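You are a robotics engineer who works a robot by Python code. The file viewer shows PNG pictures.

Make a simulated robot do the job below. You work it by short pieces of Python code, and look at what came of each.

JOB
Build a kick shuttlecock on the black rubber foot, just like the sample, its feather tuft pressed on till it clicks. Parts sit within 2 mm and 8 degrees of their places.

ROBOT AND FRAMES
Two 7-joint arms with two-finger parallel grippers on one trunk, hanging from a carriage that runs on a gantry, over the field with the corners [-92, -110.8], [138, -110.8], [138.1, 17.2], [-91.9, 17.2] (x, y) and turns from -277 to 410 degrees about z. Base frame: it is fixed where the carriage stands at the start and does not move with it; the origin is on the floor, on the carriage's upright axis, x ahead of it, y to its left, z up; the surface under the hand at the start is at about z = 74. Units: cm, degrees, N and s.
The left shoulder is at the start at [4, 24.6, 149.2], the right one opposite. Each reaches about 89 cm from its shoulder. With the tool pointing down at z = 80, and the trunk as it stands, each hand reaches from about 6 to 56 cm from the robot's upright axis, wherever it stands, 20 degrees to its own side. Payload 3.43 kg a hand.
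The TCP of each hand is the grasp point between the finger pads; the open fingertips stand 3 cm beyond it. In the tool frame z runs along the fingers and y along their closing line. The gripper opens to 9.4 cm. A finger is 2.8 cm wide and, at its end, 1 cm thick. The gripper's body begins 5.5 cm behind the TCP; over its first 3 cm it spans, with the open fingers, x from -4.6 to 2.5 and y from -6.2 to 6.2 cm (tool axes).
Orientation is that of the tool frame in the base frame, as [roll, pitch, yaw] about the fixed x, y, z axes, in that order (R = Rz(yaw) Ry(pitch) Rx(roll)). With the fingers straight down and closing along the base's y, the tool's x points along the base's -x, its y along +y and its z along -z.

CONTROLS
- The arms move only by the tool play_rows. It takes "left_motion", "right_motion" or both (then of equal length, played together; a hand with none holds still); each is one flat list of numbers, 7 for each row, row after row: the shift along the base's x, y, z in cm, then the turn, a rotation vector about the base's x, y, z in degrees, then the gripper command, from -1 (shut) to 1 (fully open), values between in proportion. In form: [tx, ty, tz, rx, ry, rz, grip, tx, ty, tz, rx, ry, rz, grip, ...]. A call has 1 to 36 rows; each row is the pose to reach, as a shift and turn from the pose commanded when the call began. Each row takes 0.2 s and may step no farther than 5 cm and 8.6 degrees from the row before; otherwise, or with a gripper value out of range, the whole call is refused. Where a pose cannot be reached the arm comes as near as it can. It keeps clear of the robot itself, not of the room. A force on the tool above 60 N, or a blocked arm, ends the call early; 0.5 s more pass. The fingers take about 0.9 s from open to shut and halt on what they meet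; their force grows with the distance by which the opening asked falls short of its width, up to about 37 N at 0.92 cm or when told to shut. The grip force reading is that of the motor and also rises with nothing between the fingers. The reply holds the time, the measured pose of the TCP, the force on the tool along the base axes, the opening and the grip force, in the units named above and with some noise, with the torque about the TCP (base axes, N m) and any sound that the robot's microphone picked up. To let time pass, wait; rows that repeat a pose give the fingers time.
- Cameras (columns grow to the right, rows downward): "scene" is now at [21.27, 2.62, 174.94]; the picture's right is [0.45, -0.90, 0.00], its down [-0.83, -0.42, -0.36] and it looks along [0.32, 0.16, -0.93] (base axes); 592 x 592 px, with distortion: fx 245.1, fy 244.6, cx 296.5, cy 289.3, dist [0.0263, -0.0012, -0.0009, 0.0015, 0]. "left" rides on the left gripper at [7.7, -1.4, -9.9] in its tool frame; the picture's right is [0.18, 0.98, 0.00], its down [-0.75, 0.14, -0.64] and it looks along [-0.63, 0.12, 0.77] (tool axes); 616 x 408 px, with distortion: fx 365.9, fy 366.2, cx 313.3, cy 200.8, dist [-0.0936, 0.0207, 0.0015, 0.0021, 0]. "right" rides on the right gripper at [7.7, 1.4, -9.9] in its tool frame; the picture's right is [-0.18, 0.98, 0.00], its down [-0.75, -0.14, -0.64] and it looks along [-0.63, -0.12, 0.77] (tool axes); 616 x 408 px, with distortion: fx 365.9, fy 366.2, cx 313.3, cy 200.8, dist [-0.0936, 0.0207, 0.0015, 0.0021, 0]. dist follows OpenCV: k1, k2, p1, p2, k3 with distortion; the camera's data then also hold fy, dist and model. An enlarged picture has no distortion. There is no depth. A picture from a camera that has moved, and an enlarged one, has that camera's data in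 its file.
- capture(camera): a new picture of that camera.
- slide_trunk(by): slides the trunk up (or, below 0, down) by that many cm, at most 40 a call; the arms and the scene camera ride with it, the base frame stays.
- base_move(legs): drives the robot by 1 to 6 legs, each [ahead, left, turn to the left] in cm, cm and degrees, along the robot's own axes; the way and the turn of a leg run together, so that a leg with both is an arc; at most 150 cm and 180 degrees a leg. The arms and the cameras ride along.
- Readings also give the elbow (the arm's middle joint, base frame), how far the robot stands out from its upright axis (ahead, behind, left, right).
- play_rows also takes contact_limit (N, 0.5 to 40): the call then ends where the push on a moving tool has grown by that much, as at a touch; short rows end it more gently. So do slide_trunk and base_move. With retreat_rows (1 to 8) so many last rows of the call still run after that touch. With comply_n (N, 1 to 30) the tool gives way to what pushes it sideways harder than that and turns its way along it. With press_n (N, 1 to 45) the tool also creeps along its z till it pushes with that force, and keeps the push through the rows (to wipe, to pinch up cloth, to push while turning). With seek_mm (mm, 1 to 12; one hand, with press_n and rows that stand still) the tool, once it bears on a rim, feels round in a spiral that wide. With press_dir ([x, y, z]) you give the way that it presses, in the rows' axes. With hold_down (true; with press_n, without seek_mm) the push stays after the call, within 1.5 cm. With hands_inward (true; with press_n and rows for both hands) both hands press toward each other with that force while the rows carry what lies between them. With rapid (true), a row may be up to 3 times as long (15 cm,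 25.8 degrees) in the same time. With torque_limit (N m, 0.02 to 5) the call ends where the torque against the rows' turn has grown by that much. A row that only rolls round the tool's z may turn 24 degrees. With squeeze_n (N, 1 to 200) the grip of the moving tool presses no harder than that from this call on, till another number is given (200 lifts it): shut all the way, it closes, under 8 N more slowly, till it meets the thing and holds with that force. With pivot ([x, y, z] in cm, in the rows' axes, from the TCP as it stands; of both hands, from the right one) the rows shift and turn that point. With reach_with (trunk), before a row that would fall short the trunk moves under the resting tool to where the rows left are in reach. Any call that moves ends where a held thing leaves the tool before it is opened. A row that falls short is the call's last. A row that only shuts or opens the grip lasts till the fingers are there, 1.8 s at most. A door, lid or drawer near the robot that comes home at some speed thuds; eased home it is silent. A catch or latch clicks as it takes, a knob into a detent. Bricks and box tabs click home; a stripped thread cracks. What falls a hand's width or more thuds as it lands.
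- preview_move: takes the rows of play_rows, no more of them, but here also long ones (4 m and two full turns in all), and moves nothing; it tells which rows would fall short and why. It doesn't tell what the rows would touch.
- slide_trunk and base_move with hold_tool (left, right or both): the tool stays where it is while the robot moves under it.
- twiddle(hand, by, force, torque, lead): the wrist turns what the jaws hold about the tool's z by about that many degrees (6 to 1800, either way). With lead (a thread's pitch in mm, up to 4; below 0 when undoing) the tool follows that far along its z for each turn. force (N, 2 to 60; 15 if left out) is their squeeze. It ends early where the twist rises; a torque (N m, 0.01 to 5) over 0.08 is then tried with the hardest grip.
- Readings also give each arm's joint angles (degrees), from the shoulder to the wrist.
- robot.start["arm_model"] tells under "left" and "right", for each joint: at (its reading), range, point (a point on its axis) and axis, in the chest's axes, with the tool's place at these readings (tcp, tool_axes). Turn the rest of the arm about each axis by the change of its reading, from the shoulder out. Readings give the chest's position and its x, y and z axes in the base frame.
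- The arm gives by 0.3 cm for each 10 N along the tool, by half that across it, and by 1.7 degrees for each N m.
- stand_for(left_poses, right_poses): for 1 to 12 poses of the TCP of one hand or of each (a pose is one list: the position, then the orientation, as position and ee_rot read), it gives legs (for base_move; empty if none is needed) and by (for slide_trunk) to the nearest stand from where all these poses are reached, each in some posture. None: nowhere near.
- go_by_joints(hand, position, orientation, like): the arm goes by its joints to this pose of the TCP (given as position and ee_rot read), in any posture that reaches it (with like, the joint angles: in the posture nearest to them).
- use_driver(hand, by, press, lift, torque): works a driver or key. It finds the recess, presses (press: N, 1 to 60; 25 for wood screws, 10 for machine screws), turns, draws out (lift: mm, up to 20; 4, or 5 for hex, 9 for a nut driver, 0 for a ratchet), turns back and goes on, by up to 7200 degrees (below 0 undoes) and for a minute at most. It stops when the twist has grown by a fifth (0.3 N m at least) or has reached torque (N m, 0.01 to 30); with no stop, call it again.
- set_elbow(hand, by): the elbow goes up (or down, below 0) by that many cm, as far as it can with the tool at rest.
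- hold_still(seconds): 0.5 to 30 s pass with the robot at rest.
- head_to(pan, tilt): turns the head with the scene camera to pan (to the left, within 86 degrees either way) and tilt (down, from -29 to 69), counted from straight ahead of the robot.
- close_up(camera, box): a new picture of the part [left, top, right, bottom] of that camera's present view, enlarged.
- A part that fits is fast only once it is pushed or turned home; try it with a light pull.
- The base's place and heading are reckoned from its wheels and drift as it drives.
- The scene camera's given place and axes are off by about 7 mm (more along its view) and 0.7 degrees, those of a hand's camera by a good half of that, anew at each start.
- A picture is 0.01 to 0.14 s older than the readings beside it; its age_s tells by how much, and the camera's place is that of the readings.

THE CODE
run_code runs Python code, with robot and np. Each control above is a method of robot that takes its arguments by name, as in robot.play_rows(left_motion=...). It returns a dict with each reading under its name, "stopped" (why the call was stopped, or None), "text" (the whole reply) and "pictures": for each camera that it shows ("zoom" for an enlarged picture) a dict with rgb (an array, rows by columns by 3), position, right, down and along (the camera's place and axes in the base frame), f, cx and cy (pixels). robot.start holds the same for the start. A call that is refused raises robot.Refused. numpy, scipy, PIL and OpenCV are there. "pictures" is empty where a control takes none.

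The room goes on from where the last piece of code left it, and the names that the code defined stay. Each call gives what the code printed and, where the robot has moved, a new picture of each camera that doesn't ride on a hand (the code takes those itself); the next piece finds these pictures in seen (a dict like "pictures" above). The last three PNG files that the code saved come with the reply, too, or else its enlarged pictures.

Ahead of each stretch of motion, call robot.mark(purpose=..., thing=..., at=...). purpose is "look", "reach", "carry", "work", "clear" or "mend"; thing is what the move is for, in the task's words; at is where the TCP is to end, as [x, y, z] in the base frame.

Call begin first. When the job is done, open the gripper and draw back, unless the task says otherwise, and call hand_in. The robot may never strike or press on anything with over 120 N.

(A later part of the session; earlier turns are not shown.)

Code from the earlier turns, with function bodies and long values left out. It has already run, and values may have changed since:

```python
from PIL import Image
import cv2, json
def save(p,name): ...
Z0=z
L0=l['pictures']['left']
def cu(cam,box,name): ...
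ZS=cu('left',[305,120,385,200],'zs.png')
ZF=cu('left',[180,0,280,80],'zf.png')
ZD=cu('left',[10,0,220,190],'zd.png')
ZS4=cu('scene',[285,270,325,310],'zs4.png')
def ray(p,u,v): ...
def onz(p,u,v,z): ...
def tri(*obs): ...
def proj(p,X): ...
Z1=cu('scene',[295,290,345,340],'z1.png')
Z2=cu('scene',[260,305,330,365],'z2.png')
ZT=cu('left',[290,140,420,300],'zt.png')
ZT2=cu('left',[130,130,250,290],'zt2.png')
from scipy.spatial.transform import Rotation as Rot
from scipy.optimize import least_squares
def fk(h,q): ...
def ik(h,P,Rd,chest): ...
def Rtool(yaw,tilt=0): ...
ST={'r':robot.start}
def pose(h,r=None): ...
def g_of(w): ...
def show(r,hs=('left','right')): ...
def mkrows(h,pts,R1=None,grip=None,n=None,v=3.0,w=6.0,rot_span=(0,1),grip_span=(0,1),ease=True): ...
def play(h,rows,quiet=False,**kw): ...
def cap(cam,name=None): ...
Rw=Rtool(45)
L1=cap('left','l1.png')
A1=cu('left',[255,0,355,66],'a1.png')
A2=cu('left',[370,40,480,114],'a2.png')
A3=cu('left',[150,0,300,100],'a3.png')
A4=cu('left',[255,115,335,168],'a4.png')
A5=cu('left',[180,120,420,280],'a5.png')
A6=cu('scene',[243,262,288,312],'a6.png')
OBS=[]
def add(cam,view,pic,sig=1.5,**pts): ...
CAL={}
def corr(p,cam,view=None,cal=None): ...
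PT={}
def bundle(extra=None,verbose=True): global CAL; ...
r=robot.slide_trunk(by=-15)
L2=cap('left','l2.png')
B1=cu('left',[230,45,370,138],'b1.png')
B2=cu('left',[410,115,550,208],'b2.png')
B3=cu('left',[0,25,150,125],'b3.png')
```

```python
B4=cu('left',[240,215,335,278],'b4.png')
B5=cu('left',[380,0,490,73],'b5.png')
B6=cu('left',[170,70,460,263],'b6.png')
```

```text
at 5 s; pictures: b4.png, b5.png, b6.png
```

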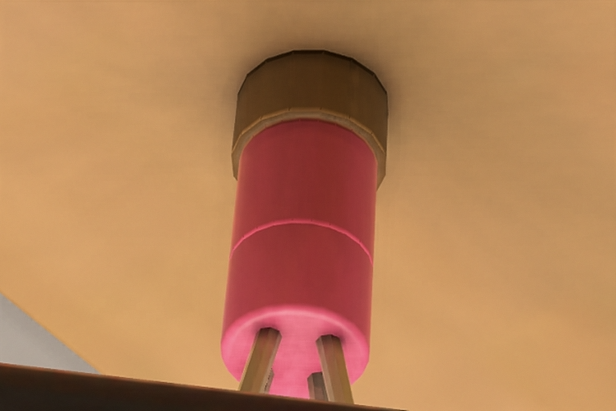

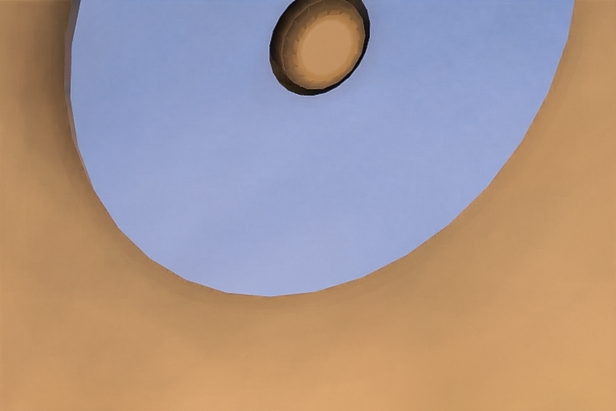

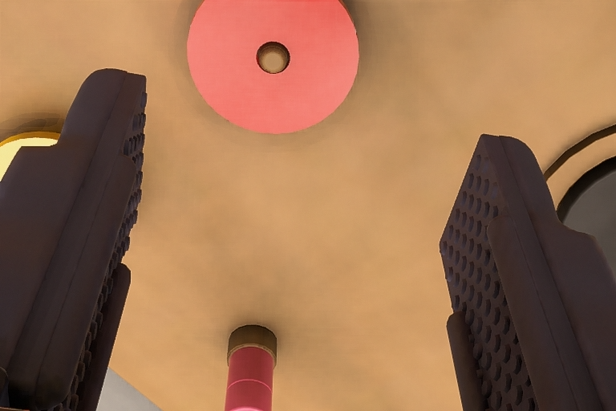

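```python
add('left','L2',B1,red=(301,231))
add('left','L2',B2,foot=(318,364))
add('left','L2',B3,2,yel=(445,254),cFR=(36,152))
add('left','L2',B4,3,tuft=(295,353))
add('left','L2',B5,2.5,blue=(326,47))
bundle()
def circ(p,uv,z):
    X=np.array([onz(p,u,v,z)[:2] for u,v in uv]);A=np.c_[2*X,np.ones(len(X))];s=np.linalg.lstsq(A,(X**2).sum(1),rcond=None)[0]
    R=np.sqrt(s[2]+s[0]**2+s[1]**2);return s[:2],2*R,np.std(np.linalg.norm(X-s[:2],axis=1))
def blob(p,mask,seed):
    n,lab=cv2.connectedComponents(mask.astype('uint8'));m=(lab==lab[seed[1],seed[0]]).astype('uint8')
    cs,hier=cv2.findContours(m,cv2.RETR_CCOMP,cv2.CHAIN_APPROX_NONE);cs=sorted(cs,key=len,reverse=True);H,W=m.shape
    return [np.array([q for q in c[:,0,:] if 1<q[0]<W-2 and 1<q[1]<H-2],float) for c in cs[:2]]
def redtop(p): 
    a=p['rgb'].astype(int);return (a[...,0]>225)&(a[...,0]-a[...,1]>55)&(a[...,1]-a[...,2]<22)
res={}
for nm,p,v,seed in (('B1',B1,'L2',(200,200)),('A1',A1,'L1',(200,150)),('ZD',ZD,'L0',(250,170))):
    o,h=blob(p,redtop(p),seed);q=corr(p,'left',v)
    for z in (75.7,76.0,76.3): print(nm,z,circ(q,o[::3],z),circ(q,h,z))
# fingertip corners in the tool frame
def tip(pic,view,uvL,uvR,w,P,R):
    q=corr(pic,'left');out=[]
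    for uv,s in ((uvL,-1),(uvR,1)):
        o,d=ray(q,*uv);o=R.T@(o-P);d=R.T@d;out.append(o+d*(s*w/2-o[1])/d[1]); out.append(o+d*(3-o[2])/d[2])
    return np.array(out)
print(tip(B6,'L2',(146,76),(481,135),6.22,*pose('left')))
print(tip(ZD,'L0',(444,224),(444,224),9.4,*pose('left',robot.start)))
```

```text
cost 18.76798189472894 n 50
blue [39.254  8.127 76.547] [0.137 0.145 0.35 ]
byel [55.273  8.129 76.543] [0.116 0.111 0.351]
cFL [60.14  39.147 74.891] [0.147 0.139 0.37 ]
cFR [60.192 -2.834 74.891] [0.172 0.143 0.369]
cNL [35.278 38.943 74.892] [0.152 0.183 0.37 ]
cNR [35.461 -2.91  74.891] [0.183 0.191 0.37 ]
foot [41.278 19.092 78.23 ] [0.113 0.119 0.342]
red [47.288  8.134 76.544] [0.117 0.122 0.349]
samp [51.865 32.168 79.5  ] [0.224 0.133 0.483]
sred [47.302  1.615 76.543] [0.14  0.142 0.35 ]
tuft [54.793 17.154 78.737] [0.101 0.108 0.351]
white [39.255  1.577 76.544] [0.166 0.169 0.38 ]
yel [55.274  1.637 76.539] [0.13  0.123 0.35 ]
left [-0.084 -0.003 -0.083 -0.554  0.047 -0.134]
scene [ 0.09  -0.244  0.626  0.408  0.464  0.469]
[]
B1 75.7 (array([47.465,  8.336]), np.float64(4.525956577090552), np.float64(0.005019671654016517)) (array([47.47 ,  8.343]), np.float64(0.9267658745693274), np.float64(0.003967636391398214))
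B1 76.0 (array([47.379,  8.233]), np.float64(4.4550064519621335), np.float64(0.00494098191718559)) (array([47.383,  8.239]), np.float64(0.9122376408861624), np.float64(0.0039054386452107744))
B1 76.3 (array([47.293,  8.13 ]), np.float64(4.384056326834101), np.float64(0.004862292180354836)) (array([47.297,  8.136]), np.float64(0.8977094072092477), np.float64(0.003843240899023642))
A1 75.7 (array([47.405,  8.248]), np.float64(4.457024313113964), np.float64(0.005444899140348124)) (array([47.405,  8.251]), np.float64(0.9144381698565788), np.float64(0.0042893459579630856))
A1 76.0 (array([47.358,  8.191]), np.float64(4.417846692835306), np.float64(0.005397038016873054)) (array([47.358,  8.194]), np.float64(0.9064001810870029), np.float64(0.004251642244591905))
A1 76.3 (array([47.311,  8.134]), np.float64(4.378669072556093), np.float64(0.005349176893397972)) (array([47.312,  8.137]), np.float64(0.8983621923069567), np.float64(0.004213938531221139))
ZD 75.7 (array([47.637,  7.732]), np.float64(4.3821819325709255), np.float64(0.01691359394953906)) (array([47.667,  7.713]), np.float64(0.9896433436702553), np.float64(0.020785697926685713))
ZD 76.0 (array([47.487,  7.881]), np.float64(4.343705723486925), np.float64(0.016765090079279694)) (array([47.516,  7.863]), np.float64(0.9809541279312091), np.float64(0.020603196407649748))
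ZD 76.3 (array([47.337,  8.031]), np.float64(4.30522951440347), np.float64(0.01661658620901949)) (array([47.366,  8.012]), np.float64(0.9722649121907823), np.float64(0.02042069488861446))
[[ 2.074 -3.11   1.214]
 [ 1.164 -3.347  3.   ]
 [ 1.013  3.11   3.224]
 [ 1.127  3.028  3.   ]]
[[  1.72   -4.7     1.778]
 [  1.099  -5.015   3.   ]
 [ 20.255   4.7   -34.674]
 [  1.099  -5.015   3.   ]]
at 5 s; pictures: none, as the robot has not moved
```

```python
C1=cu('left',[180,90,290,195],'c1.png')
C2=cu('left',[345,120,455,225],'c2.png')
```

```text
at 5 s; pictures: c1.png, c2.png
```

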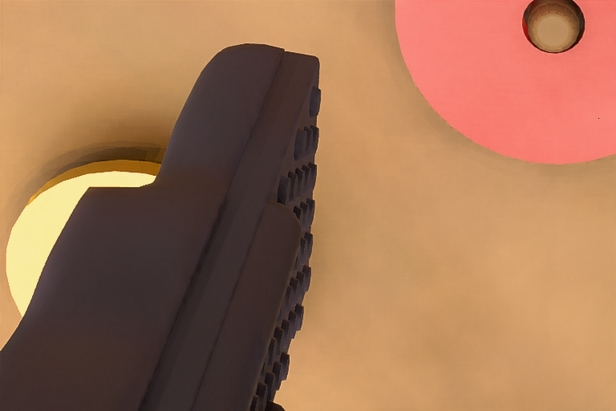

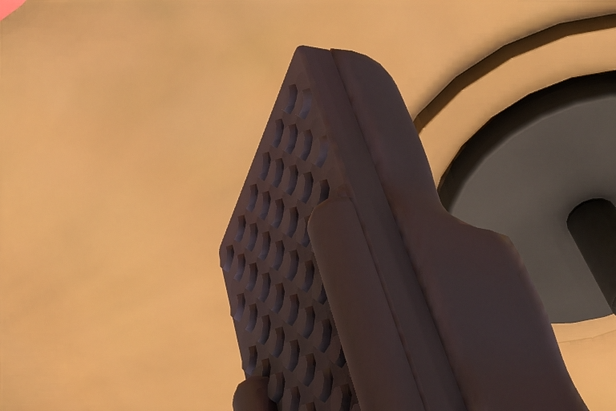

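```python
P2,R2=pose('left')
TIPS=[('left',C1,P2,R2,(319,56),(1,-1)),('left',C2,P2,R2,(299,45),(1,1)),('left',C2,P2,R2,(219,250),(-1,1))]
def tipres(C,cam):
    pts=[]
    for c,p,P,R,uv,s in TIPS:
        if c!=cam: continue
        o,d=ray(corr(p,c,None,C),*uv);o=R.T@(o-P);d=R.T@d;pts.append(o+d*(3-o[2])/d[2])
    return np.array(pts)
print(tipres(CAL,'left'))
import inspect
def bundle(extra=None,verbose=True):
    global CAL
    names=sorted({o[0] for o in OBS});cams=sorted({o[1] for o in OBS});views=sorted({o[2] for o in OBS})
    x0=[]
    for n in names:
        o=[o for o in OBS if o[0]==n][0];x0+=list(PT.get(n,onz(o[3],o[4],o[5],77)))
    x0=np.r_[x0,np.concatenate([CAL.get(k,np.zeros(6)) for k in cams+views])]
    def unpack(x):
        P={n:x[3*i:3*i+3] for i,n in enumerate(names)};k=3*len(names)
        C={n:x[k+6*i:k+6*i+6] for i,n in enumerate(cams+views)};return P,C
    def f(x):
        P,C=unpack(x);r=[];cache={}
        for n,cam,view,p,u,v,s in OBS:
            if id(p) not in cache: cache[id(p)]=corr(p,cam,view,C)
            r+=list((proj(cache[id(p)],P[n])[0]-[u,v])/s)
        for c in cams: r+=list(C[c]/(np.array([.5,.5,.9,.5,.5,.5]) if c=='scene' else np.array([.3,.3,.4,.3,.3,.3])))
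        for v in views: r+=list(C[v]/np.array([.04,.04,.04,.05,.05,.05]))
        for n in names: r.append((P[n][2]-77)/20)
        for a in ('cFL','cNL','cNR'): r.append((P[a][2]-P['cFR'][2])/0.03)
        for a in ('yel','byel','sred','blue'): r.append((P[a][2]-P['red'][2])/0.03)
        r.append((P['white'][2]-P['red'][2])/0.15)
        for c in {t[0] for t in TIPS}:
            T=tipres(C,c);r+=[(T[0,1]+T[1,1])/2/.04,(T[1,0]+T[2,0])/2/.05,(T[0,0]-T[1,0])/.04,(T[1,1]-T[2,1])/.04,((T[1,1]-T[0,1])-TIPW[c]-.14)/.08]
        if extra: r+=list(extra(P))
        return np.array(r)
    s=least_squares(f,x0);P,C=unpack(s.x);CAL=C;PT.update(P)
    sd=np.sqrt(np.diag(np.linalg.inv(s.jac.T@s.jac)))
    if verbose:
        print('cost',2*s.cost,'n',len(s.fun)-len(s.x))
        for i,n in enumerate(names): print(n,P[n],sd[3*i:3*i+3])
        for c in cams: print(c,C[c])
        print([(o[0],o[2],s.fun[2*i:2*i+2].round(1)) for i,o in enumerate(OBS) if np.abs(s.fun[2*i:2*i+2]).max()>1.5])
TIPW={'left':6.22}
bundle();print(tipres(CAL,'left'))
print({k:v for k,v in CAL.items() if k[0]=='L'})
for nm,p,v,seed in (('B1',B1,'L2',(200,200)),('A1',A1,'L1',(200,150)),('ZD',ZD,'L0',(250,170))):
    o,h=blob(p,redtop(p),seed);q=corr(p,'left',v)
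    for z in (76.2,76.4,76.6): print(nm,z,circ(q,o[::3],z)[:2])
```

```text
[[ 1.181 -3.347  3.   ]
 [ 1.163  3.037  3.   ]
 [-1.551  3.021  3.   ]]
cost 20.986691195253123 n 55
blue [39.071  8.149 76.405] [0.08  0.083 0.144]
byel [55.133  8.127 76.401] [0.078 0.08  0.145]
cFL [60.053 39.209 74.723] [0.14  0.14  0.185]
cFR [60.085 -2.895 74.724] [0.138 0.107 0.183]
cNL [35.146 39.045 74.724] [0.12  0.151 0.185]
cNR [35.259 -2.92  74.724] [0.122 0.129 0.186]
foot [41.123 19.151 78.066] [0.07  0.068 0.12 ]
red [47.126  8.145 76.402] [0.066 0.074 0.142]
samp [51.762 32.247 79.326] [0.219 0.122 0.359]
sred [47.136  1.606 76.4  ] [0.087 0.094 0.145]
tuft [54.666 17.177 78.592] [0.075 0.084 0.156]
white [39.068  1.577 76.402] [0.114 0.116 0.207]
yel [55.128  1.616 76.397] [0.081 0.083 0.144]
left [ 0.119 -0.123 -0.087 -0.504 -0.096 -0.112]
scene [-0.003 -0.227  0.447  0.339  0.472  0.543]
[]
[[ 1.358 -3.19   3.   ]
 [ 1.334  3.153  3.   ]
 [-1.361  3.132  3.   ]]
{'L0': array([-0.014, -0.01 , -0.02 ,  0.014, -0.023, -0.007]), 'L1': array([ 0.029,  0.033,  0.018, -0.036,  0.021,  0.024]), 'L2': array([-0.033, -0.021,  0.004,  0.007, -0.011, -0.016])}
B1 76.2 (array([47.118,  8.124]), np.float64(4.385570117781244))
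B1 76.4 (array([47.06 ,  8.056]), np.float64(4.338290223362689))
B1 76.6 (array([47.002,  7.988]), np.float64(4.291010328942298))
A1 76.2 (array([47.143,  8.137]), np.float64(4.3828494353898195))
A1 76.4 (array([47.112,  8.099]), np.float64(4.3567350939254))
A1 76.6 (array([47.08 ,  8.061]), np.float64(4.330620752461996))
ZD 76.2 (array([47.157,  8.069]), np.float64(4.313055011750283))
ZD 76.4 (array([47.057,  8.169]), np.float64(4.287380376583972))
ZD 76.6 (array([46.957,  8.269]), np.float64(4.261705741417312))
at 5 s; pictures: none, as the robot has not moved
```

```python
def zaxis(p,u,v,xy):
    o,d=ray(p,u,v);t=((np.array(xy[:2])-o[:2])@d[:2])/(d[:2]@d[:2]);X=o+d*t;return X[2],np.linalg.norm(X[:2]-xy[:2])
qB2=corr(B2,'left','L2');qA2=corr(A2,'left','L1');qZF=corr(ZF,'left','L0');qB1=corr(B1,'left','L2');qB3=corr(B3,'left','L2');qB4=corr(B4,'left','L2')
def draw(p,circles,name,sc=2):
    im=cv2.resize(np.ascontiguousarray(p['rgb']).astype('uint8'),None,fx=sc,fy=sc,interpolation=cv2.INTER_CUBIC)
    for c in circles:
        C,D=c[0],c[1];a=np.linspace(0,2*np.pi,60,endpoint=False)
        N=np.array(c[2],float) if len(c)>2 else np.array([0,0,1.]);e1=np.cross(N,[0,1,0]);e1/=np.linalg.norm(e1);e2=np.cross(N,e1)
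        for u,v in proj(p,np.array(C)+D/2*(np.outer(np.cos(a),e1)+np.outer(np.sin(a),e2))):
            if abs(u)<5000 and abs(v)<5000: cv2.circle(im,(int(round((u+.5)*sc-.5)),int(round((v+.5)*sc-.5))),1,(0,255,0),-1)
    Image.fromarray(im).save(name)
print(zaxis(qB2,267,272,PT['foot']),zaxis(qA2,277,243,PT['foot']),zaxis(qZF,311,192,PT['foot']))
ring=[(303,64),(355,67),(404,81),(443,108),(468,146),(476,191),(470,237),(250,73),(197,93),(148,122),(105,159)]
for z in (75,75.2,75.4): print(z,circ(qB2,ring,z))
for z in (75.7,75.8,75.9,76.0): print(z,np.linalg.norm(onz(qB1,300,31.5,z)[:2]-[47.118,8.124]))
a=B3['rgb'].astype(int);o,h=blob(B3,(a[...,1]>215),(380,220))
for z in (76.1,76.2,76.3): print(z,circ(qB3,o[::3],z),circ(qB3,h,z))
f=PT['foot'];t=PT['tuft']
draw(qB2,[([f[0],f[1],75.3],.75),([f[0],f[1],77.85],.75),([f[0],f[1],75.3],4.6)],'d1.png')
draw(qB4,[([t[0],t[1],78.55],1.55),([t[0],t[1],75.75],1.55),([t[0],t[1],75.7],1.8),([t[0],t[1],74.72],1.8)],'d2.png')
```

```text
(np.float64(75.85528373680074), np.float64(0.013778828436073481)) (np.float64(75.81938038469673), np.float64(0.0031064455892687694)) (np.float64(75.8716609489027), np.float64(0.0036016361205810686))
75 (array([41.042, 19.389]), np.float64(6.56368517974859), np.float64(0.0169143783370377))
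75.2 (array([41.049, 19.211]), np.float64(6.497222605121436), np.float64(0.01674310669592388))
75.4 (array([41.056, 19.033]), np.float64(6.430760030495739), np.float64(0.016571835054811097))
75.7 2.1504599445635613
75.8 2.1825945278089143
75.9 2.214735210459202
76.0 2.2468817307662996
76.1 (array([55.246,  1.577]), np.float64(2.8058227717248863), np.float64(0.005258876724978397)) (array([55.248,  1.578]), np.float64(0.9105543545330123), np.float64(0.00638647543655965))
76.2 (array([55.174,  1.578]), np.float64(2.7907793736498054), np.float64(0.005230681296244538)) (array([55.176,  1.579]), np.float64(0.9056724240809759), np.float64(0.006352234395658831))
76.3 (array([55.101,  1.58 ]), np.float64(2.7757359755746482), np.float64(0.005202485867510554)) (array([55.104,  1.58 ]), np.float64(0.9007904936321421), np.float64(0.0063179933547577805))
at 5 s; pictures: d1.png, d2.png
```

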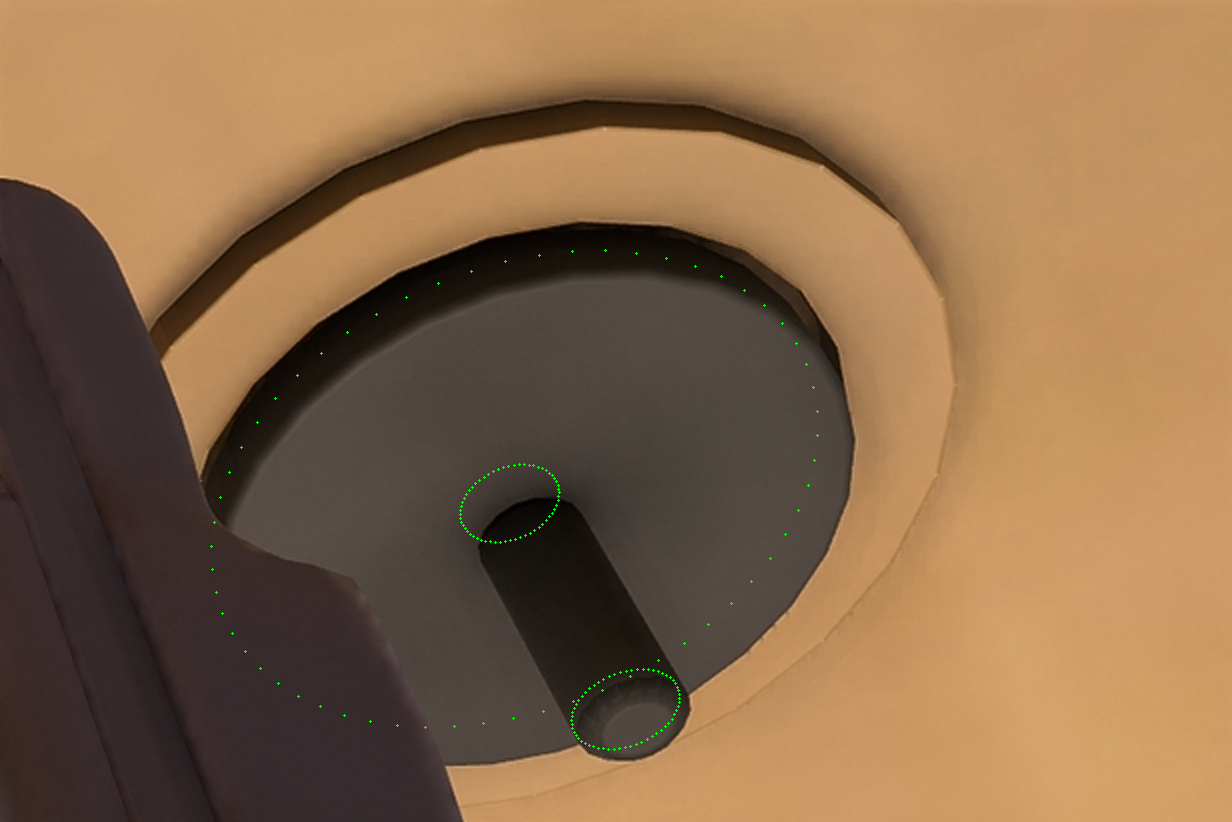

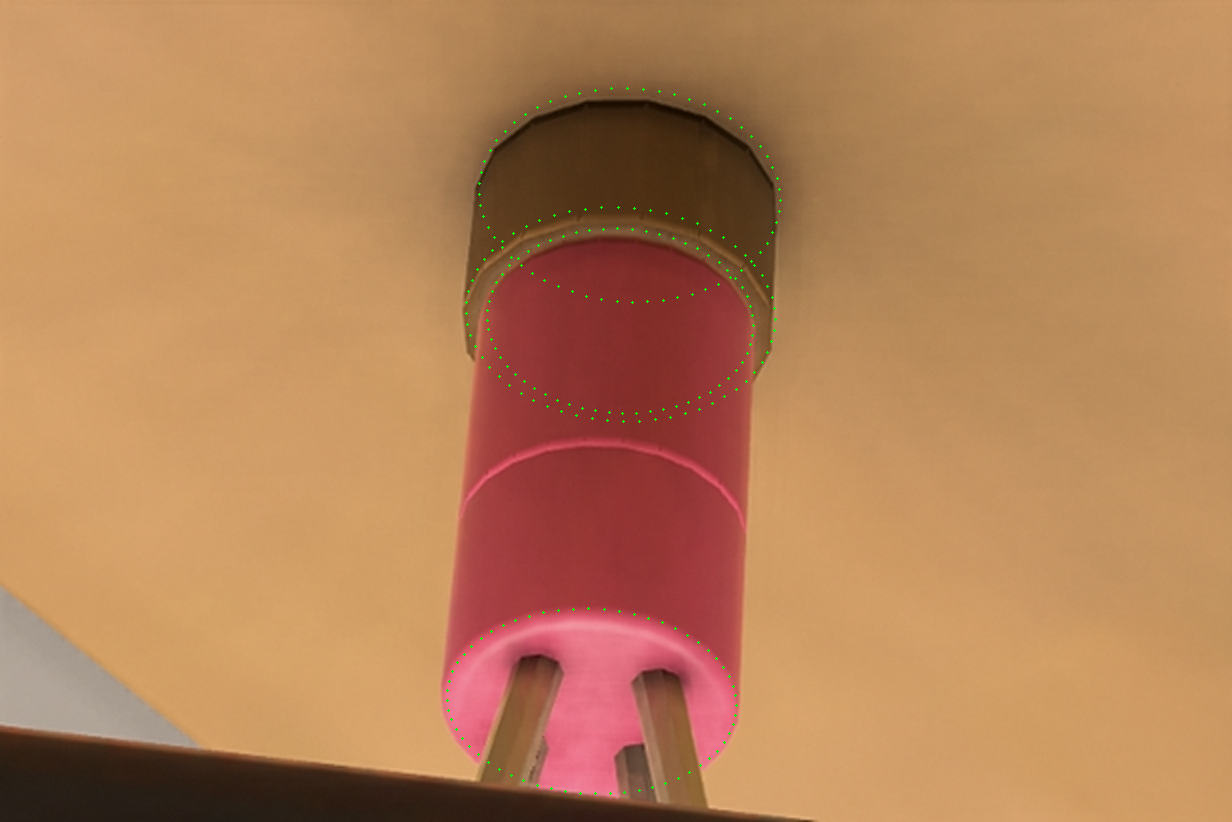

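```python
robot.mark(purpose='reach',thing='large red disc',at=[47.12,8.13,78.6])
r=play('left',mkrows('left',[[47.12,8.13,81.5],[47.12,8.13,78.6]],Rw,n=7))
L3=cap('left','l3.png');print({k:v for k,v in L3.items() if k in('position','along','right')})
D1=cu('left',[200,80,420,226],'d1.png')
def intool(p,cam,h,uvs,zt):
    P,R=pose(h);q=corr(p,cam);out=[]
    for u,v in uvs:
        o,d=ray(q,u,v);o=R.T@(o-P);d=R.T@d;out.append(o+d*(zt-o[2])/d[2])
    return np.array(out)
```

```text
t 6.7 stopped: None
left [47.2, 8.26, 78.54] [179.9, 0.0, -135.1] F [-0.5, -0.4, 0.0] T [-0.01, -0.01, 0.02] w 6.22 gf 0.0
  > left joints allow a turn about the tool's z of: [360.0, -50.0]
{'position': array([42.89,  1.68, 88.34]), 'right': array([-0.825,  0.565,  0.002]), 'along': array([ 0.362,  0.53 , -0.767])}
at 7 s; pictures: scene, l3.png, d1.png
```

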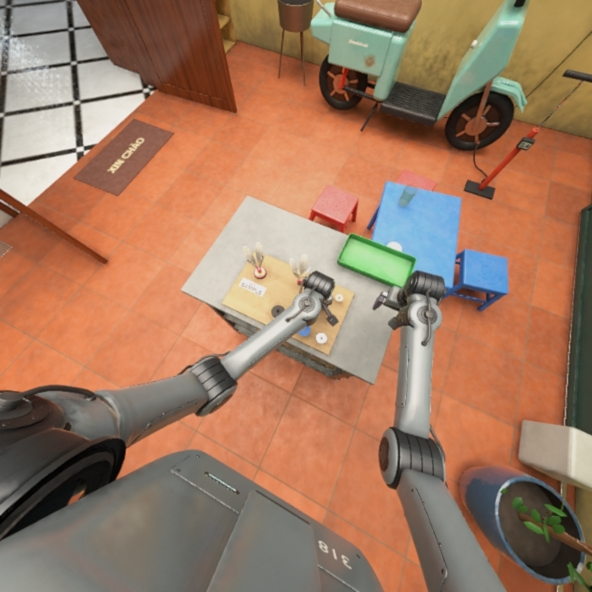

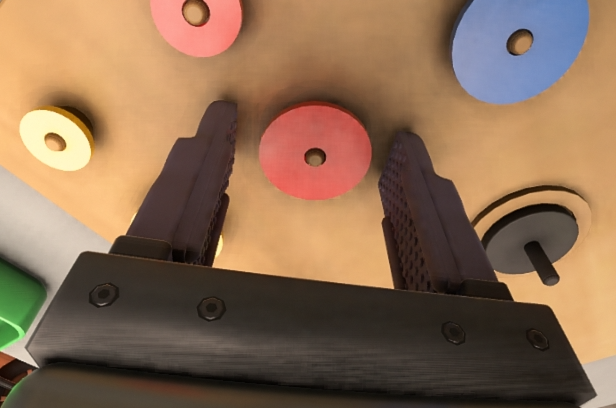

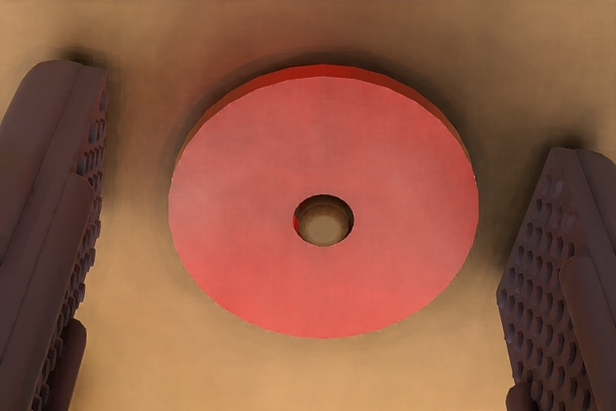

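```python
D2=cu('left',[470,190,600,295],'d2.png')
D3=cu('left',[5,100,115,180],'d3.png')
D4=cu('left',[465,5,575,78],'d4.png')
print([ (z['position']) for z in (L3,D1,D2,D3,D4)])
```

```text
[array([42.89,  1.68, 88.34]), array([42.89,  1.68, 88.34]), array([42.89,  1.68, 88.34]), array([42.89,  1.68, 88.34]), array([42.89,  1.68, 88.34])]
at 7 s; pictures: d2.png, d3.png, d4.png
```

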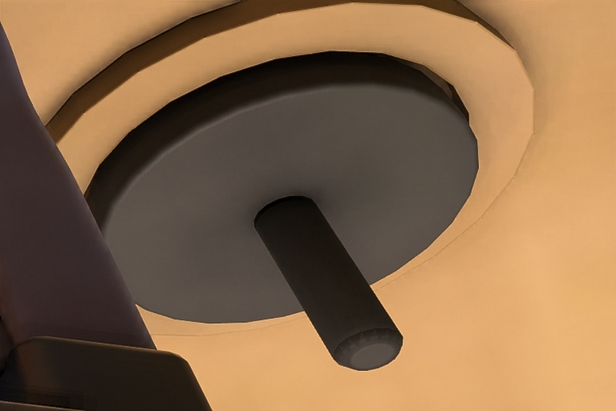

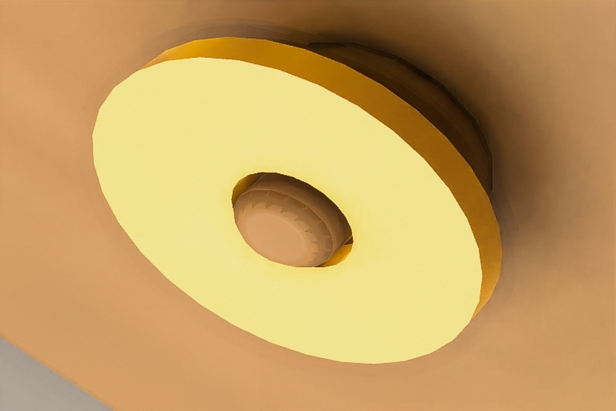

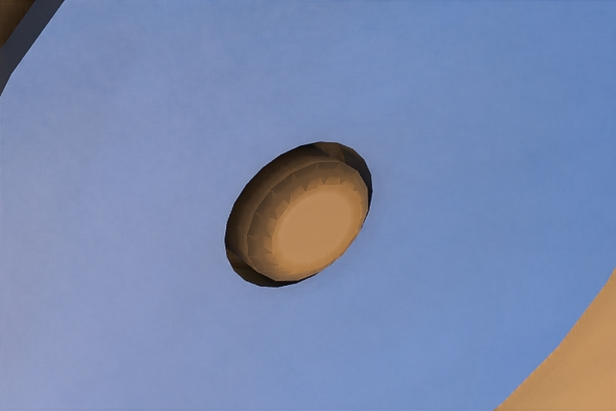

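```python
add('left','L3',D1,1.5,red=(323.5,230))
add('left','L3',D2,1.5,foot=(372.5,355))
add('left','L3',D3,3,yel=(275,237))
add('left','L3',D4,3,blue=(316,232))
add('left','L3',L3,0.7,sred=(195.5,11.5))
bundle()
print({k:v for k,v in CAL.items() if k[0]=='L'})
def circ2(X):
    X=np.array(X)[:,:2];A=np.c_[2*X,np.ones(len(X))];s=np.linalg.lstsq(A,(X**2).sum(1),rcond=None)[0]
    return s[:2],round(2*np.sqrt(s[2]+s[0]**2+s[1]**2),3),round(np.std(np.linalg.norm(X-s[:2],axis=1)),4)
a=D1['rgb'].astype(int);o,h=blob(D1,(a[...,0]>165)&(a[...,0]-a[...,1]>50)&(a[...,1]-a[...,2]<18)&(a[...,1]>45),(250,200))
for zt in (2.2,2.3,2.4,2.5): print(zt,circ2(intool(D1,'left','left',o[::3],zt)),circ2(intool(D1,'left','left',h,zt)))
P,R=pose('left');print(P,R.T@(PT['red']-P))
```

```text
cost 37.021726033710515 n 65
blue [39.163  8.192 76.562] [0.068 0.077 0.127]
byel [55.098  8.161 76.56 ] [0.071 0.075 0.129]
cFL [60.027 39.115 74.898] [0.138 0.13  0.171]
cFR [59.988 -2.772 74.899] [0.129 0.094 0.169]
cNL [35.22  38.946 74.899] [0.115 0.139 0.171]
cNR [35.299 -2.808 74.899] [0.114 0.119 0.172]
foot [41.169 19.158 78.135] [0.064 0.065 0.113]
red [47.137  8.178 76.561] [0.06  0.069 0.126]
samp [51.795 32.205 79.394] [0.216 0.118 0.352]
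sred [47.066  1.682 76.552] [0.069 0.074 0.129]
tuft [54.655 17.176 78.708] [0.073 0.082 0.147]
white [39.095  1.661 76.561] [0.107 0.108 0.196]
yel [55.091  1.694 76.57 ] [0.073 0.075 0.128]
left [ 0.118 -0.159 -0.039 -0.642 -0.117 -0.1  ]
scene [ 0.057 -0.182  0.772  0.378  0.441  0.614]
[]
{'L0': array([-0.024, -0.007, -0.029,  0.015, -0.043, -0.001]), 'L1': array([ 0.037,  0.032,  0.023, -0.035,  0.032,  0.019]), 'L2': array([-0.026,  0.037,  0.008, -0.021, -0.014, -0.033]), 'L3': array([-0.01 , -0.054,  0.004,  0.018,  0.009,  0.018])}
2.2 (array([ 0.058, -0.009]), np.float64(4.347), np.float64(0.0065)) (array([ 0.045, -0.004]), np.float64(0.898), np.float64(0.0071))
2.3 (array([-0.007,  0.004]), np.float64(4.383), np.float64(0.0065)) (array([-0.021,  0.009]), np.float64(0.905), np.float64(0.0072))
2.4 (array([-0.073,  0.016]), np.float64(4.42), np.float64(0.0066)) (array([-0.086,  0.021]), np.float64(0.913), np.float64(0.0073))
2.5 (array([-0.138,  0.029]), np.float64(4.456), np.float64(0.0066)) (array([-0.152,  0.034]), np.float64(0.92), np.float64(0.0073))
[47.2   8.26 78.54] [ 0.102 -0.017  1.979]
at 7 s; pictures: none, as the robot has not moved
```

```python
robot.mark(purpose='reach',thing='large red disc',at=[47.2,8.26,78.64])
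r=play('left',[[0,0,0.1,0,0,0,g_of(5.2)],[0,0,0.1,0,0,0,-1]],squeeze_n=18)
D5=cu('left',[200,80,420,226],'d5.png');print(D5['position'])
```

```text
t 8.1 stopped: None
left [47.04, 8.23, 78.55] [-179.9, 0.3, -135.0] F [0.7, 0.1, -0.1] T [0.01, -0.03, -0.01] w 4.28 gf 16.8
  > left joints allow a turn about the tool's z of: [360.0, -50.0]
[42.69  1.62 88.3 ]
at 8 s; pictures: scene, d5.png
```

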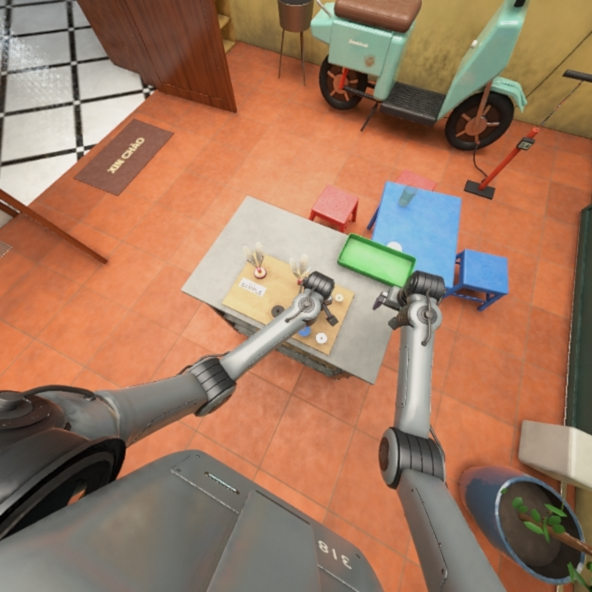

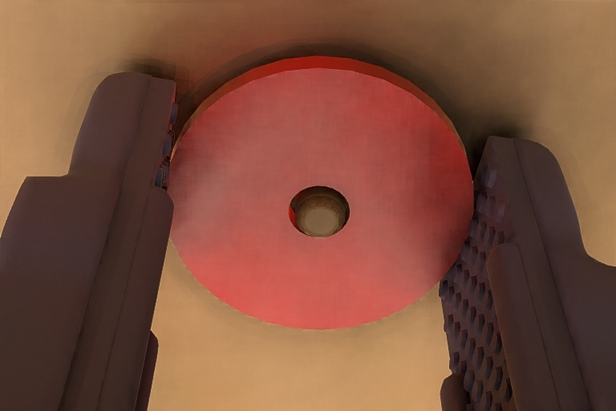

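```python
hole_uv=[(289,210),(319,186),(350,212),(320,237.5)]
hc=circ2(intool(D5,'left','left',hole_uv,2.35));print(hc)
P,R=pose('left');F=PT['foot']
HOLE=np.r_[hc[0],2.35]
tgt=np.r_[F[:2]-(Rw@HOLE)[:2],F[2]+0.45+2.75];print(tgt)
robot.mark(purpose='carry',thing='large red disc',at=[float(tgt[0]),float(tgt[1]),78.95])
rows=mkrows('left',[[P[0],P[1],82.0],[tgt[0],tgt[1],82.0],tgt],n=12)
rows=np.vstack([[[0,0,0.35,0,0,0,-1],[0,0,1.0,0,0,0,-1]],rows[1:]]) ;print(rows[:,:3])
r=play('left',rows)
L4=cap('left','l4.png');E1=cu('left',[200,40,420,215],'e1.png');print(E1['position'])
```

```text
(array([ 0.072, -0.085]), np.float64(0.871), np.float64(0.0002))
[41.16  19.269 81.335]
[[ 0.     0.     0.35 ]
 [ 0.     0.     1.   ]
 [-0.016  0.031  1.716]
 [-0.245  0.459  2.862]
 [-0.889  1.669  3.322]
 [-1.639  3.078  3.422]
 [-2.422  4.547  3.45 ]
 [-3.205  6.016  3.45 ]
 [-3.957  7.429  3.448]
 [-4.649  8.728  3.44 ]
 [-5.25   9.856  3.407]
 [-5.726 10.749  3.294]
 [-5.88  11.039  2.785]]
t 11.1 stopped: None
left [41.18, 19.35, 81.45] [-179.9, 0.2, -135.1] F [-1.1, 0.4, -1.4] T [-0.02, -0.02, 0.0] w 4.28 gf 16.8
  > left joints allow a turn about the tool's z of: [280.0, -180.0]
[36.8  12.7  91.21]
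at 11 s; pictures: scene, l4.png, e1.png
```

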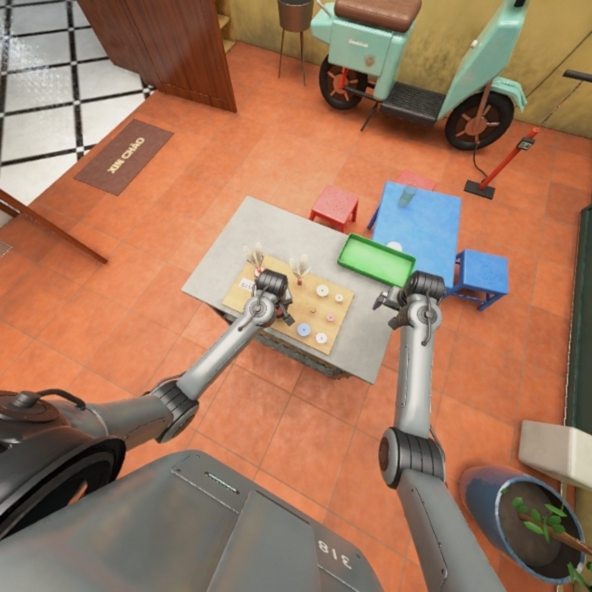

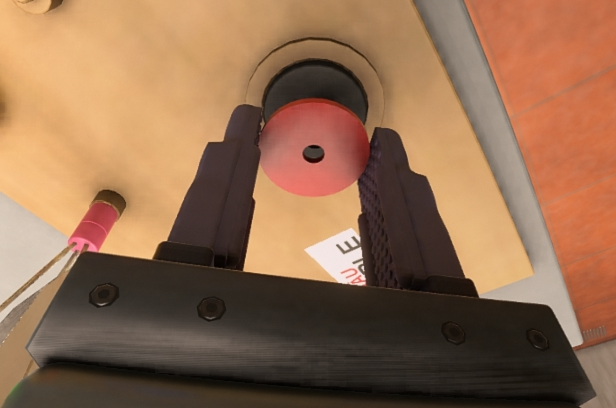

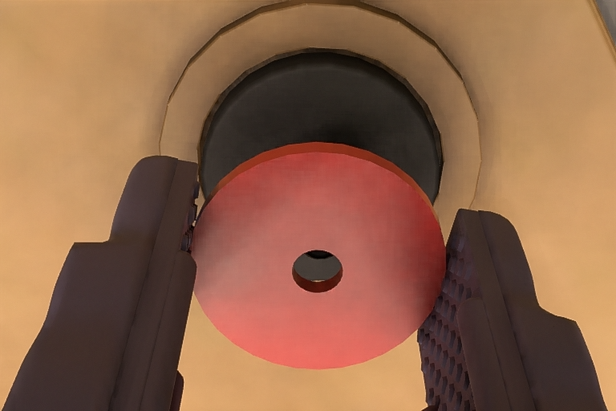

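```python
E2=cu('left',[265,115,365,182],'e2.png')
E3=cu('left',[235,25,395,132],'e3.png')
E4=cu('left',[50,180,150,260],'e4.png')
F=PT['foot']
q=corr(E2,'left');P,R=pose('left')
hc=circ2(intool(E1,'left','left',[(292,270),(317,250),(343,272),(318,292.5)],2.3));print(hc)
H=P+R@np.r_[hc[0],2.3];print('hole',H,'peg',F)
draw(q,[(F-[0,0,.17],.79),(H,.9),(H-[0,0,.4],.9)],'o1.png')
draw(corr(E3,'left'),[([F[0],F[1],75.37],6.47),([F[0],F[1],75.37],4.85)],'o2.png')
draw(corr(D2,'left','L3'),[([F[0],F[1],75.37],6.47),([F[0],F[1],75.37],4.85),(F-[0,0,.17],.79)],'o3.png')
```

```text
(array([ 0.129, -0.106]), np.float64(0.869), np.float64(0.0023))
hole [41.173 19.187 79.15 ] peg [41.169 19.158 78.135]
at 11 s; pictures: o1.png, o2.png, o3.png
```

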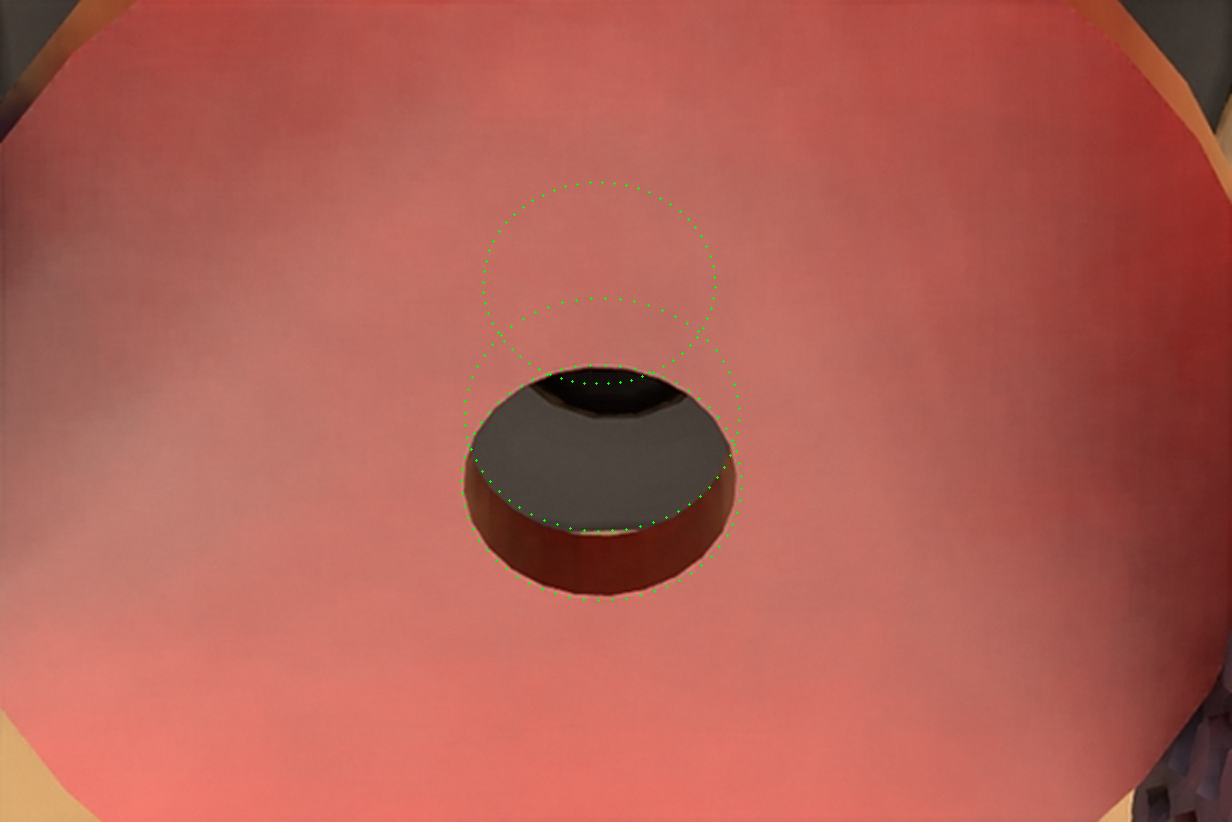

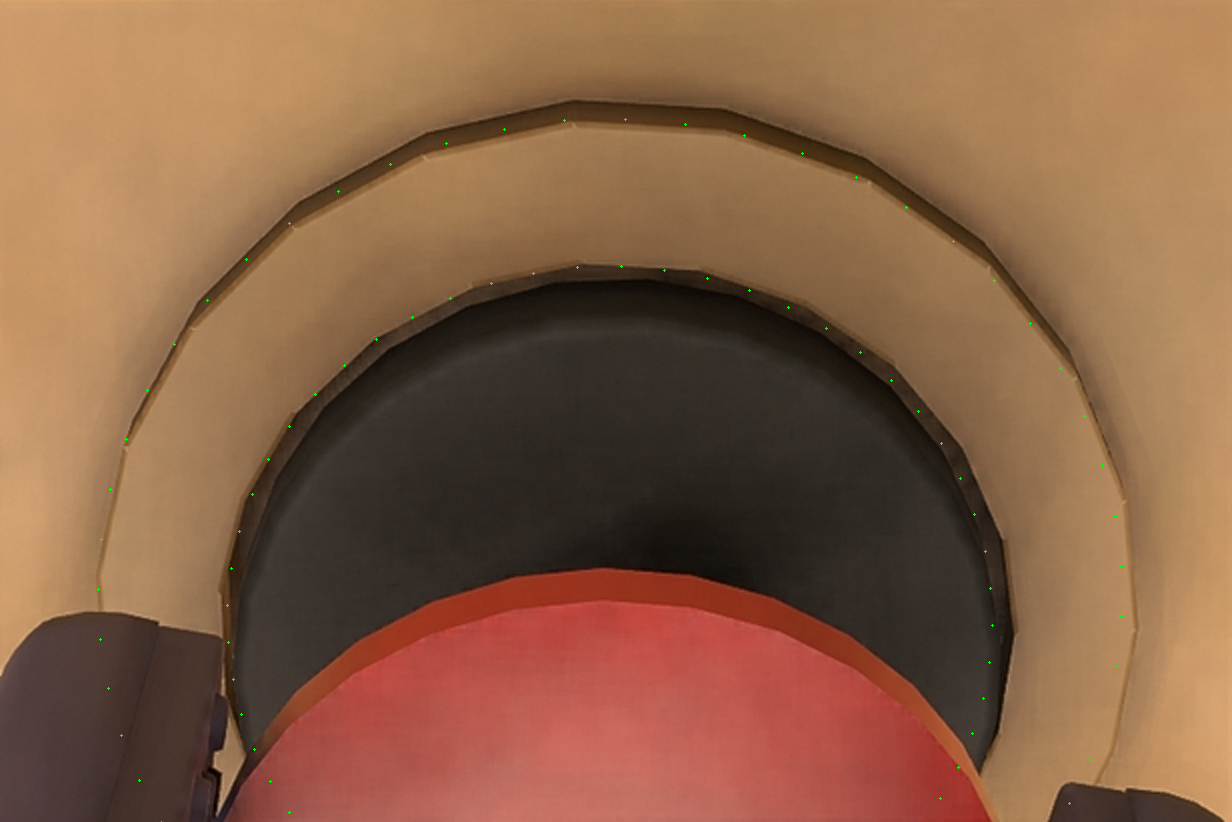

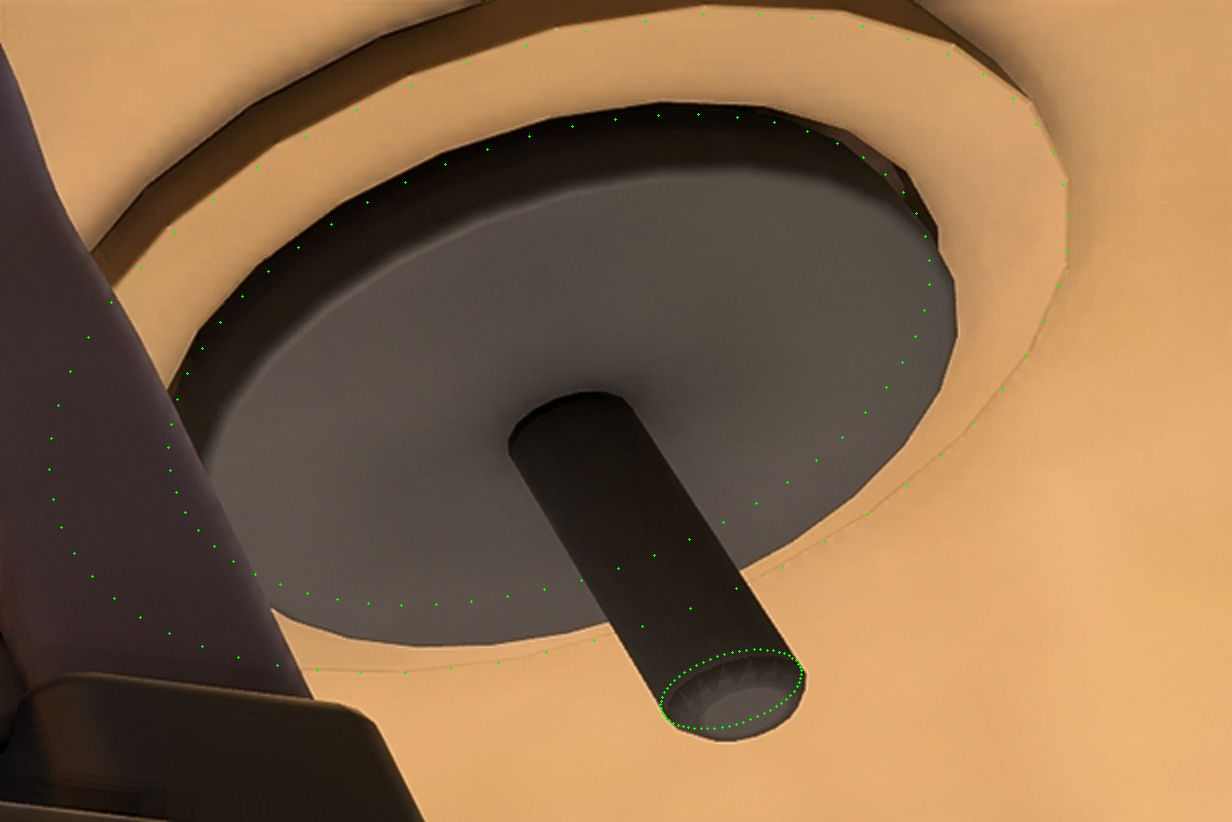

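```python
robot.mark(purpose='carry',thing='large red disc',at=[41.18,19.39,79.0])
zs=[.3,.6,.85,1.1,1.5,1.9,2.2,2.42]
r=play('left',[[0,0.04,-z,0,0,0,-1] for z in zs],contact_limit=5)
E5=cu('left',[200,40,420,215],'e5.png');print(E5['position'])
```

```text
t 12.5 stopped: stopped in row 5 (left hand): the force on the tool changed by as much as was asked; the commanded pose now lies on the row's line, as far along as the tool got
left [41.3, 19.29, 80.68] [-179.9, 0.2, -135.1] F [-0.2, 1.4, 0.6] T [0.0, 0.0, 0.0] w 4.28 gf 16.6
  > left joints allow a turn about the tool's z of: [290.0, -180.0]
  > stopped in row 5 (left hand): the force on the tool changed by as much as was asked; the commanded pose now lies on the row's line, as far along as the tool got
[36.82 12.78 90.48]
at 13 s; pictures: scene, e5.png
```

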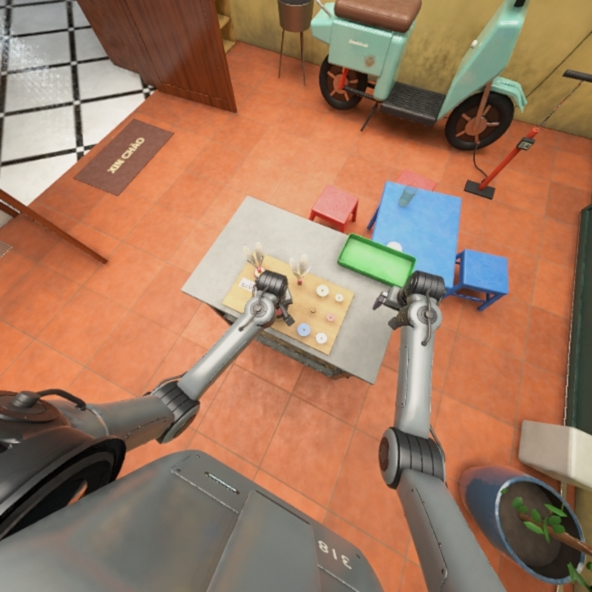

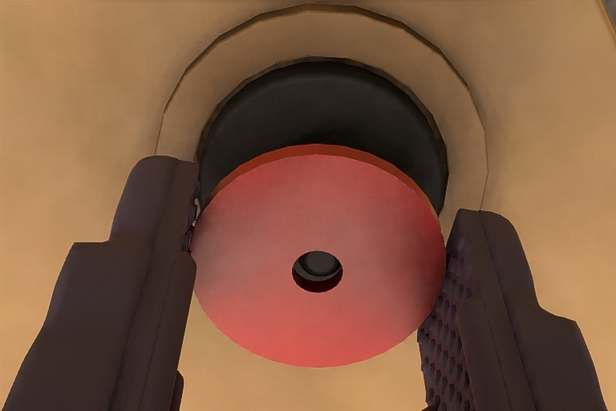

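```python
E6=cu('left',[265,115,365,182],'e6.png')
a=E6['rgb'].astype(float)[150:330,200:400];a=(255*(a/255)**0.5).astype('uint8');Image.fromarray(a).resize((1000,900),Image.BICUBIC).save('o1.png')
P,R=pose('left');H=P+R@np.r_[hc[0],2.3]
draw(corr(E6,'left'),[(F-[0,0,.0],.45),(F-[0,0,.15],.79),(H,.9),(H-[0,0,.4],.9)],'o2.png');print(H,F)
```

```text
[41.293 19.127 78.38 ] [41.169 19.158 78.135]
at 13 s; pictures: e6.png, o1.png, o2.png
```

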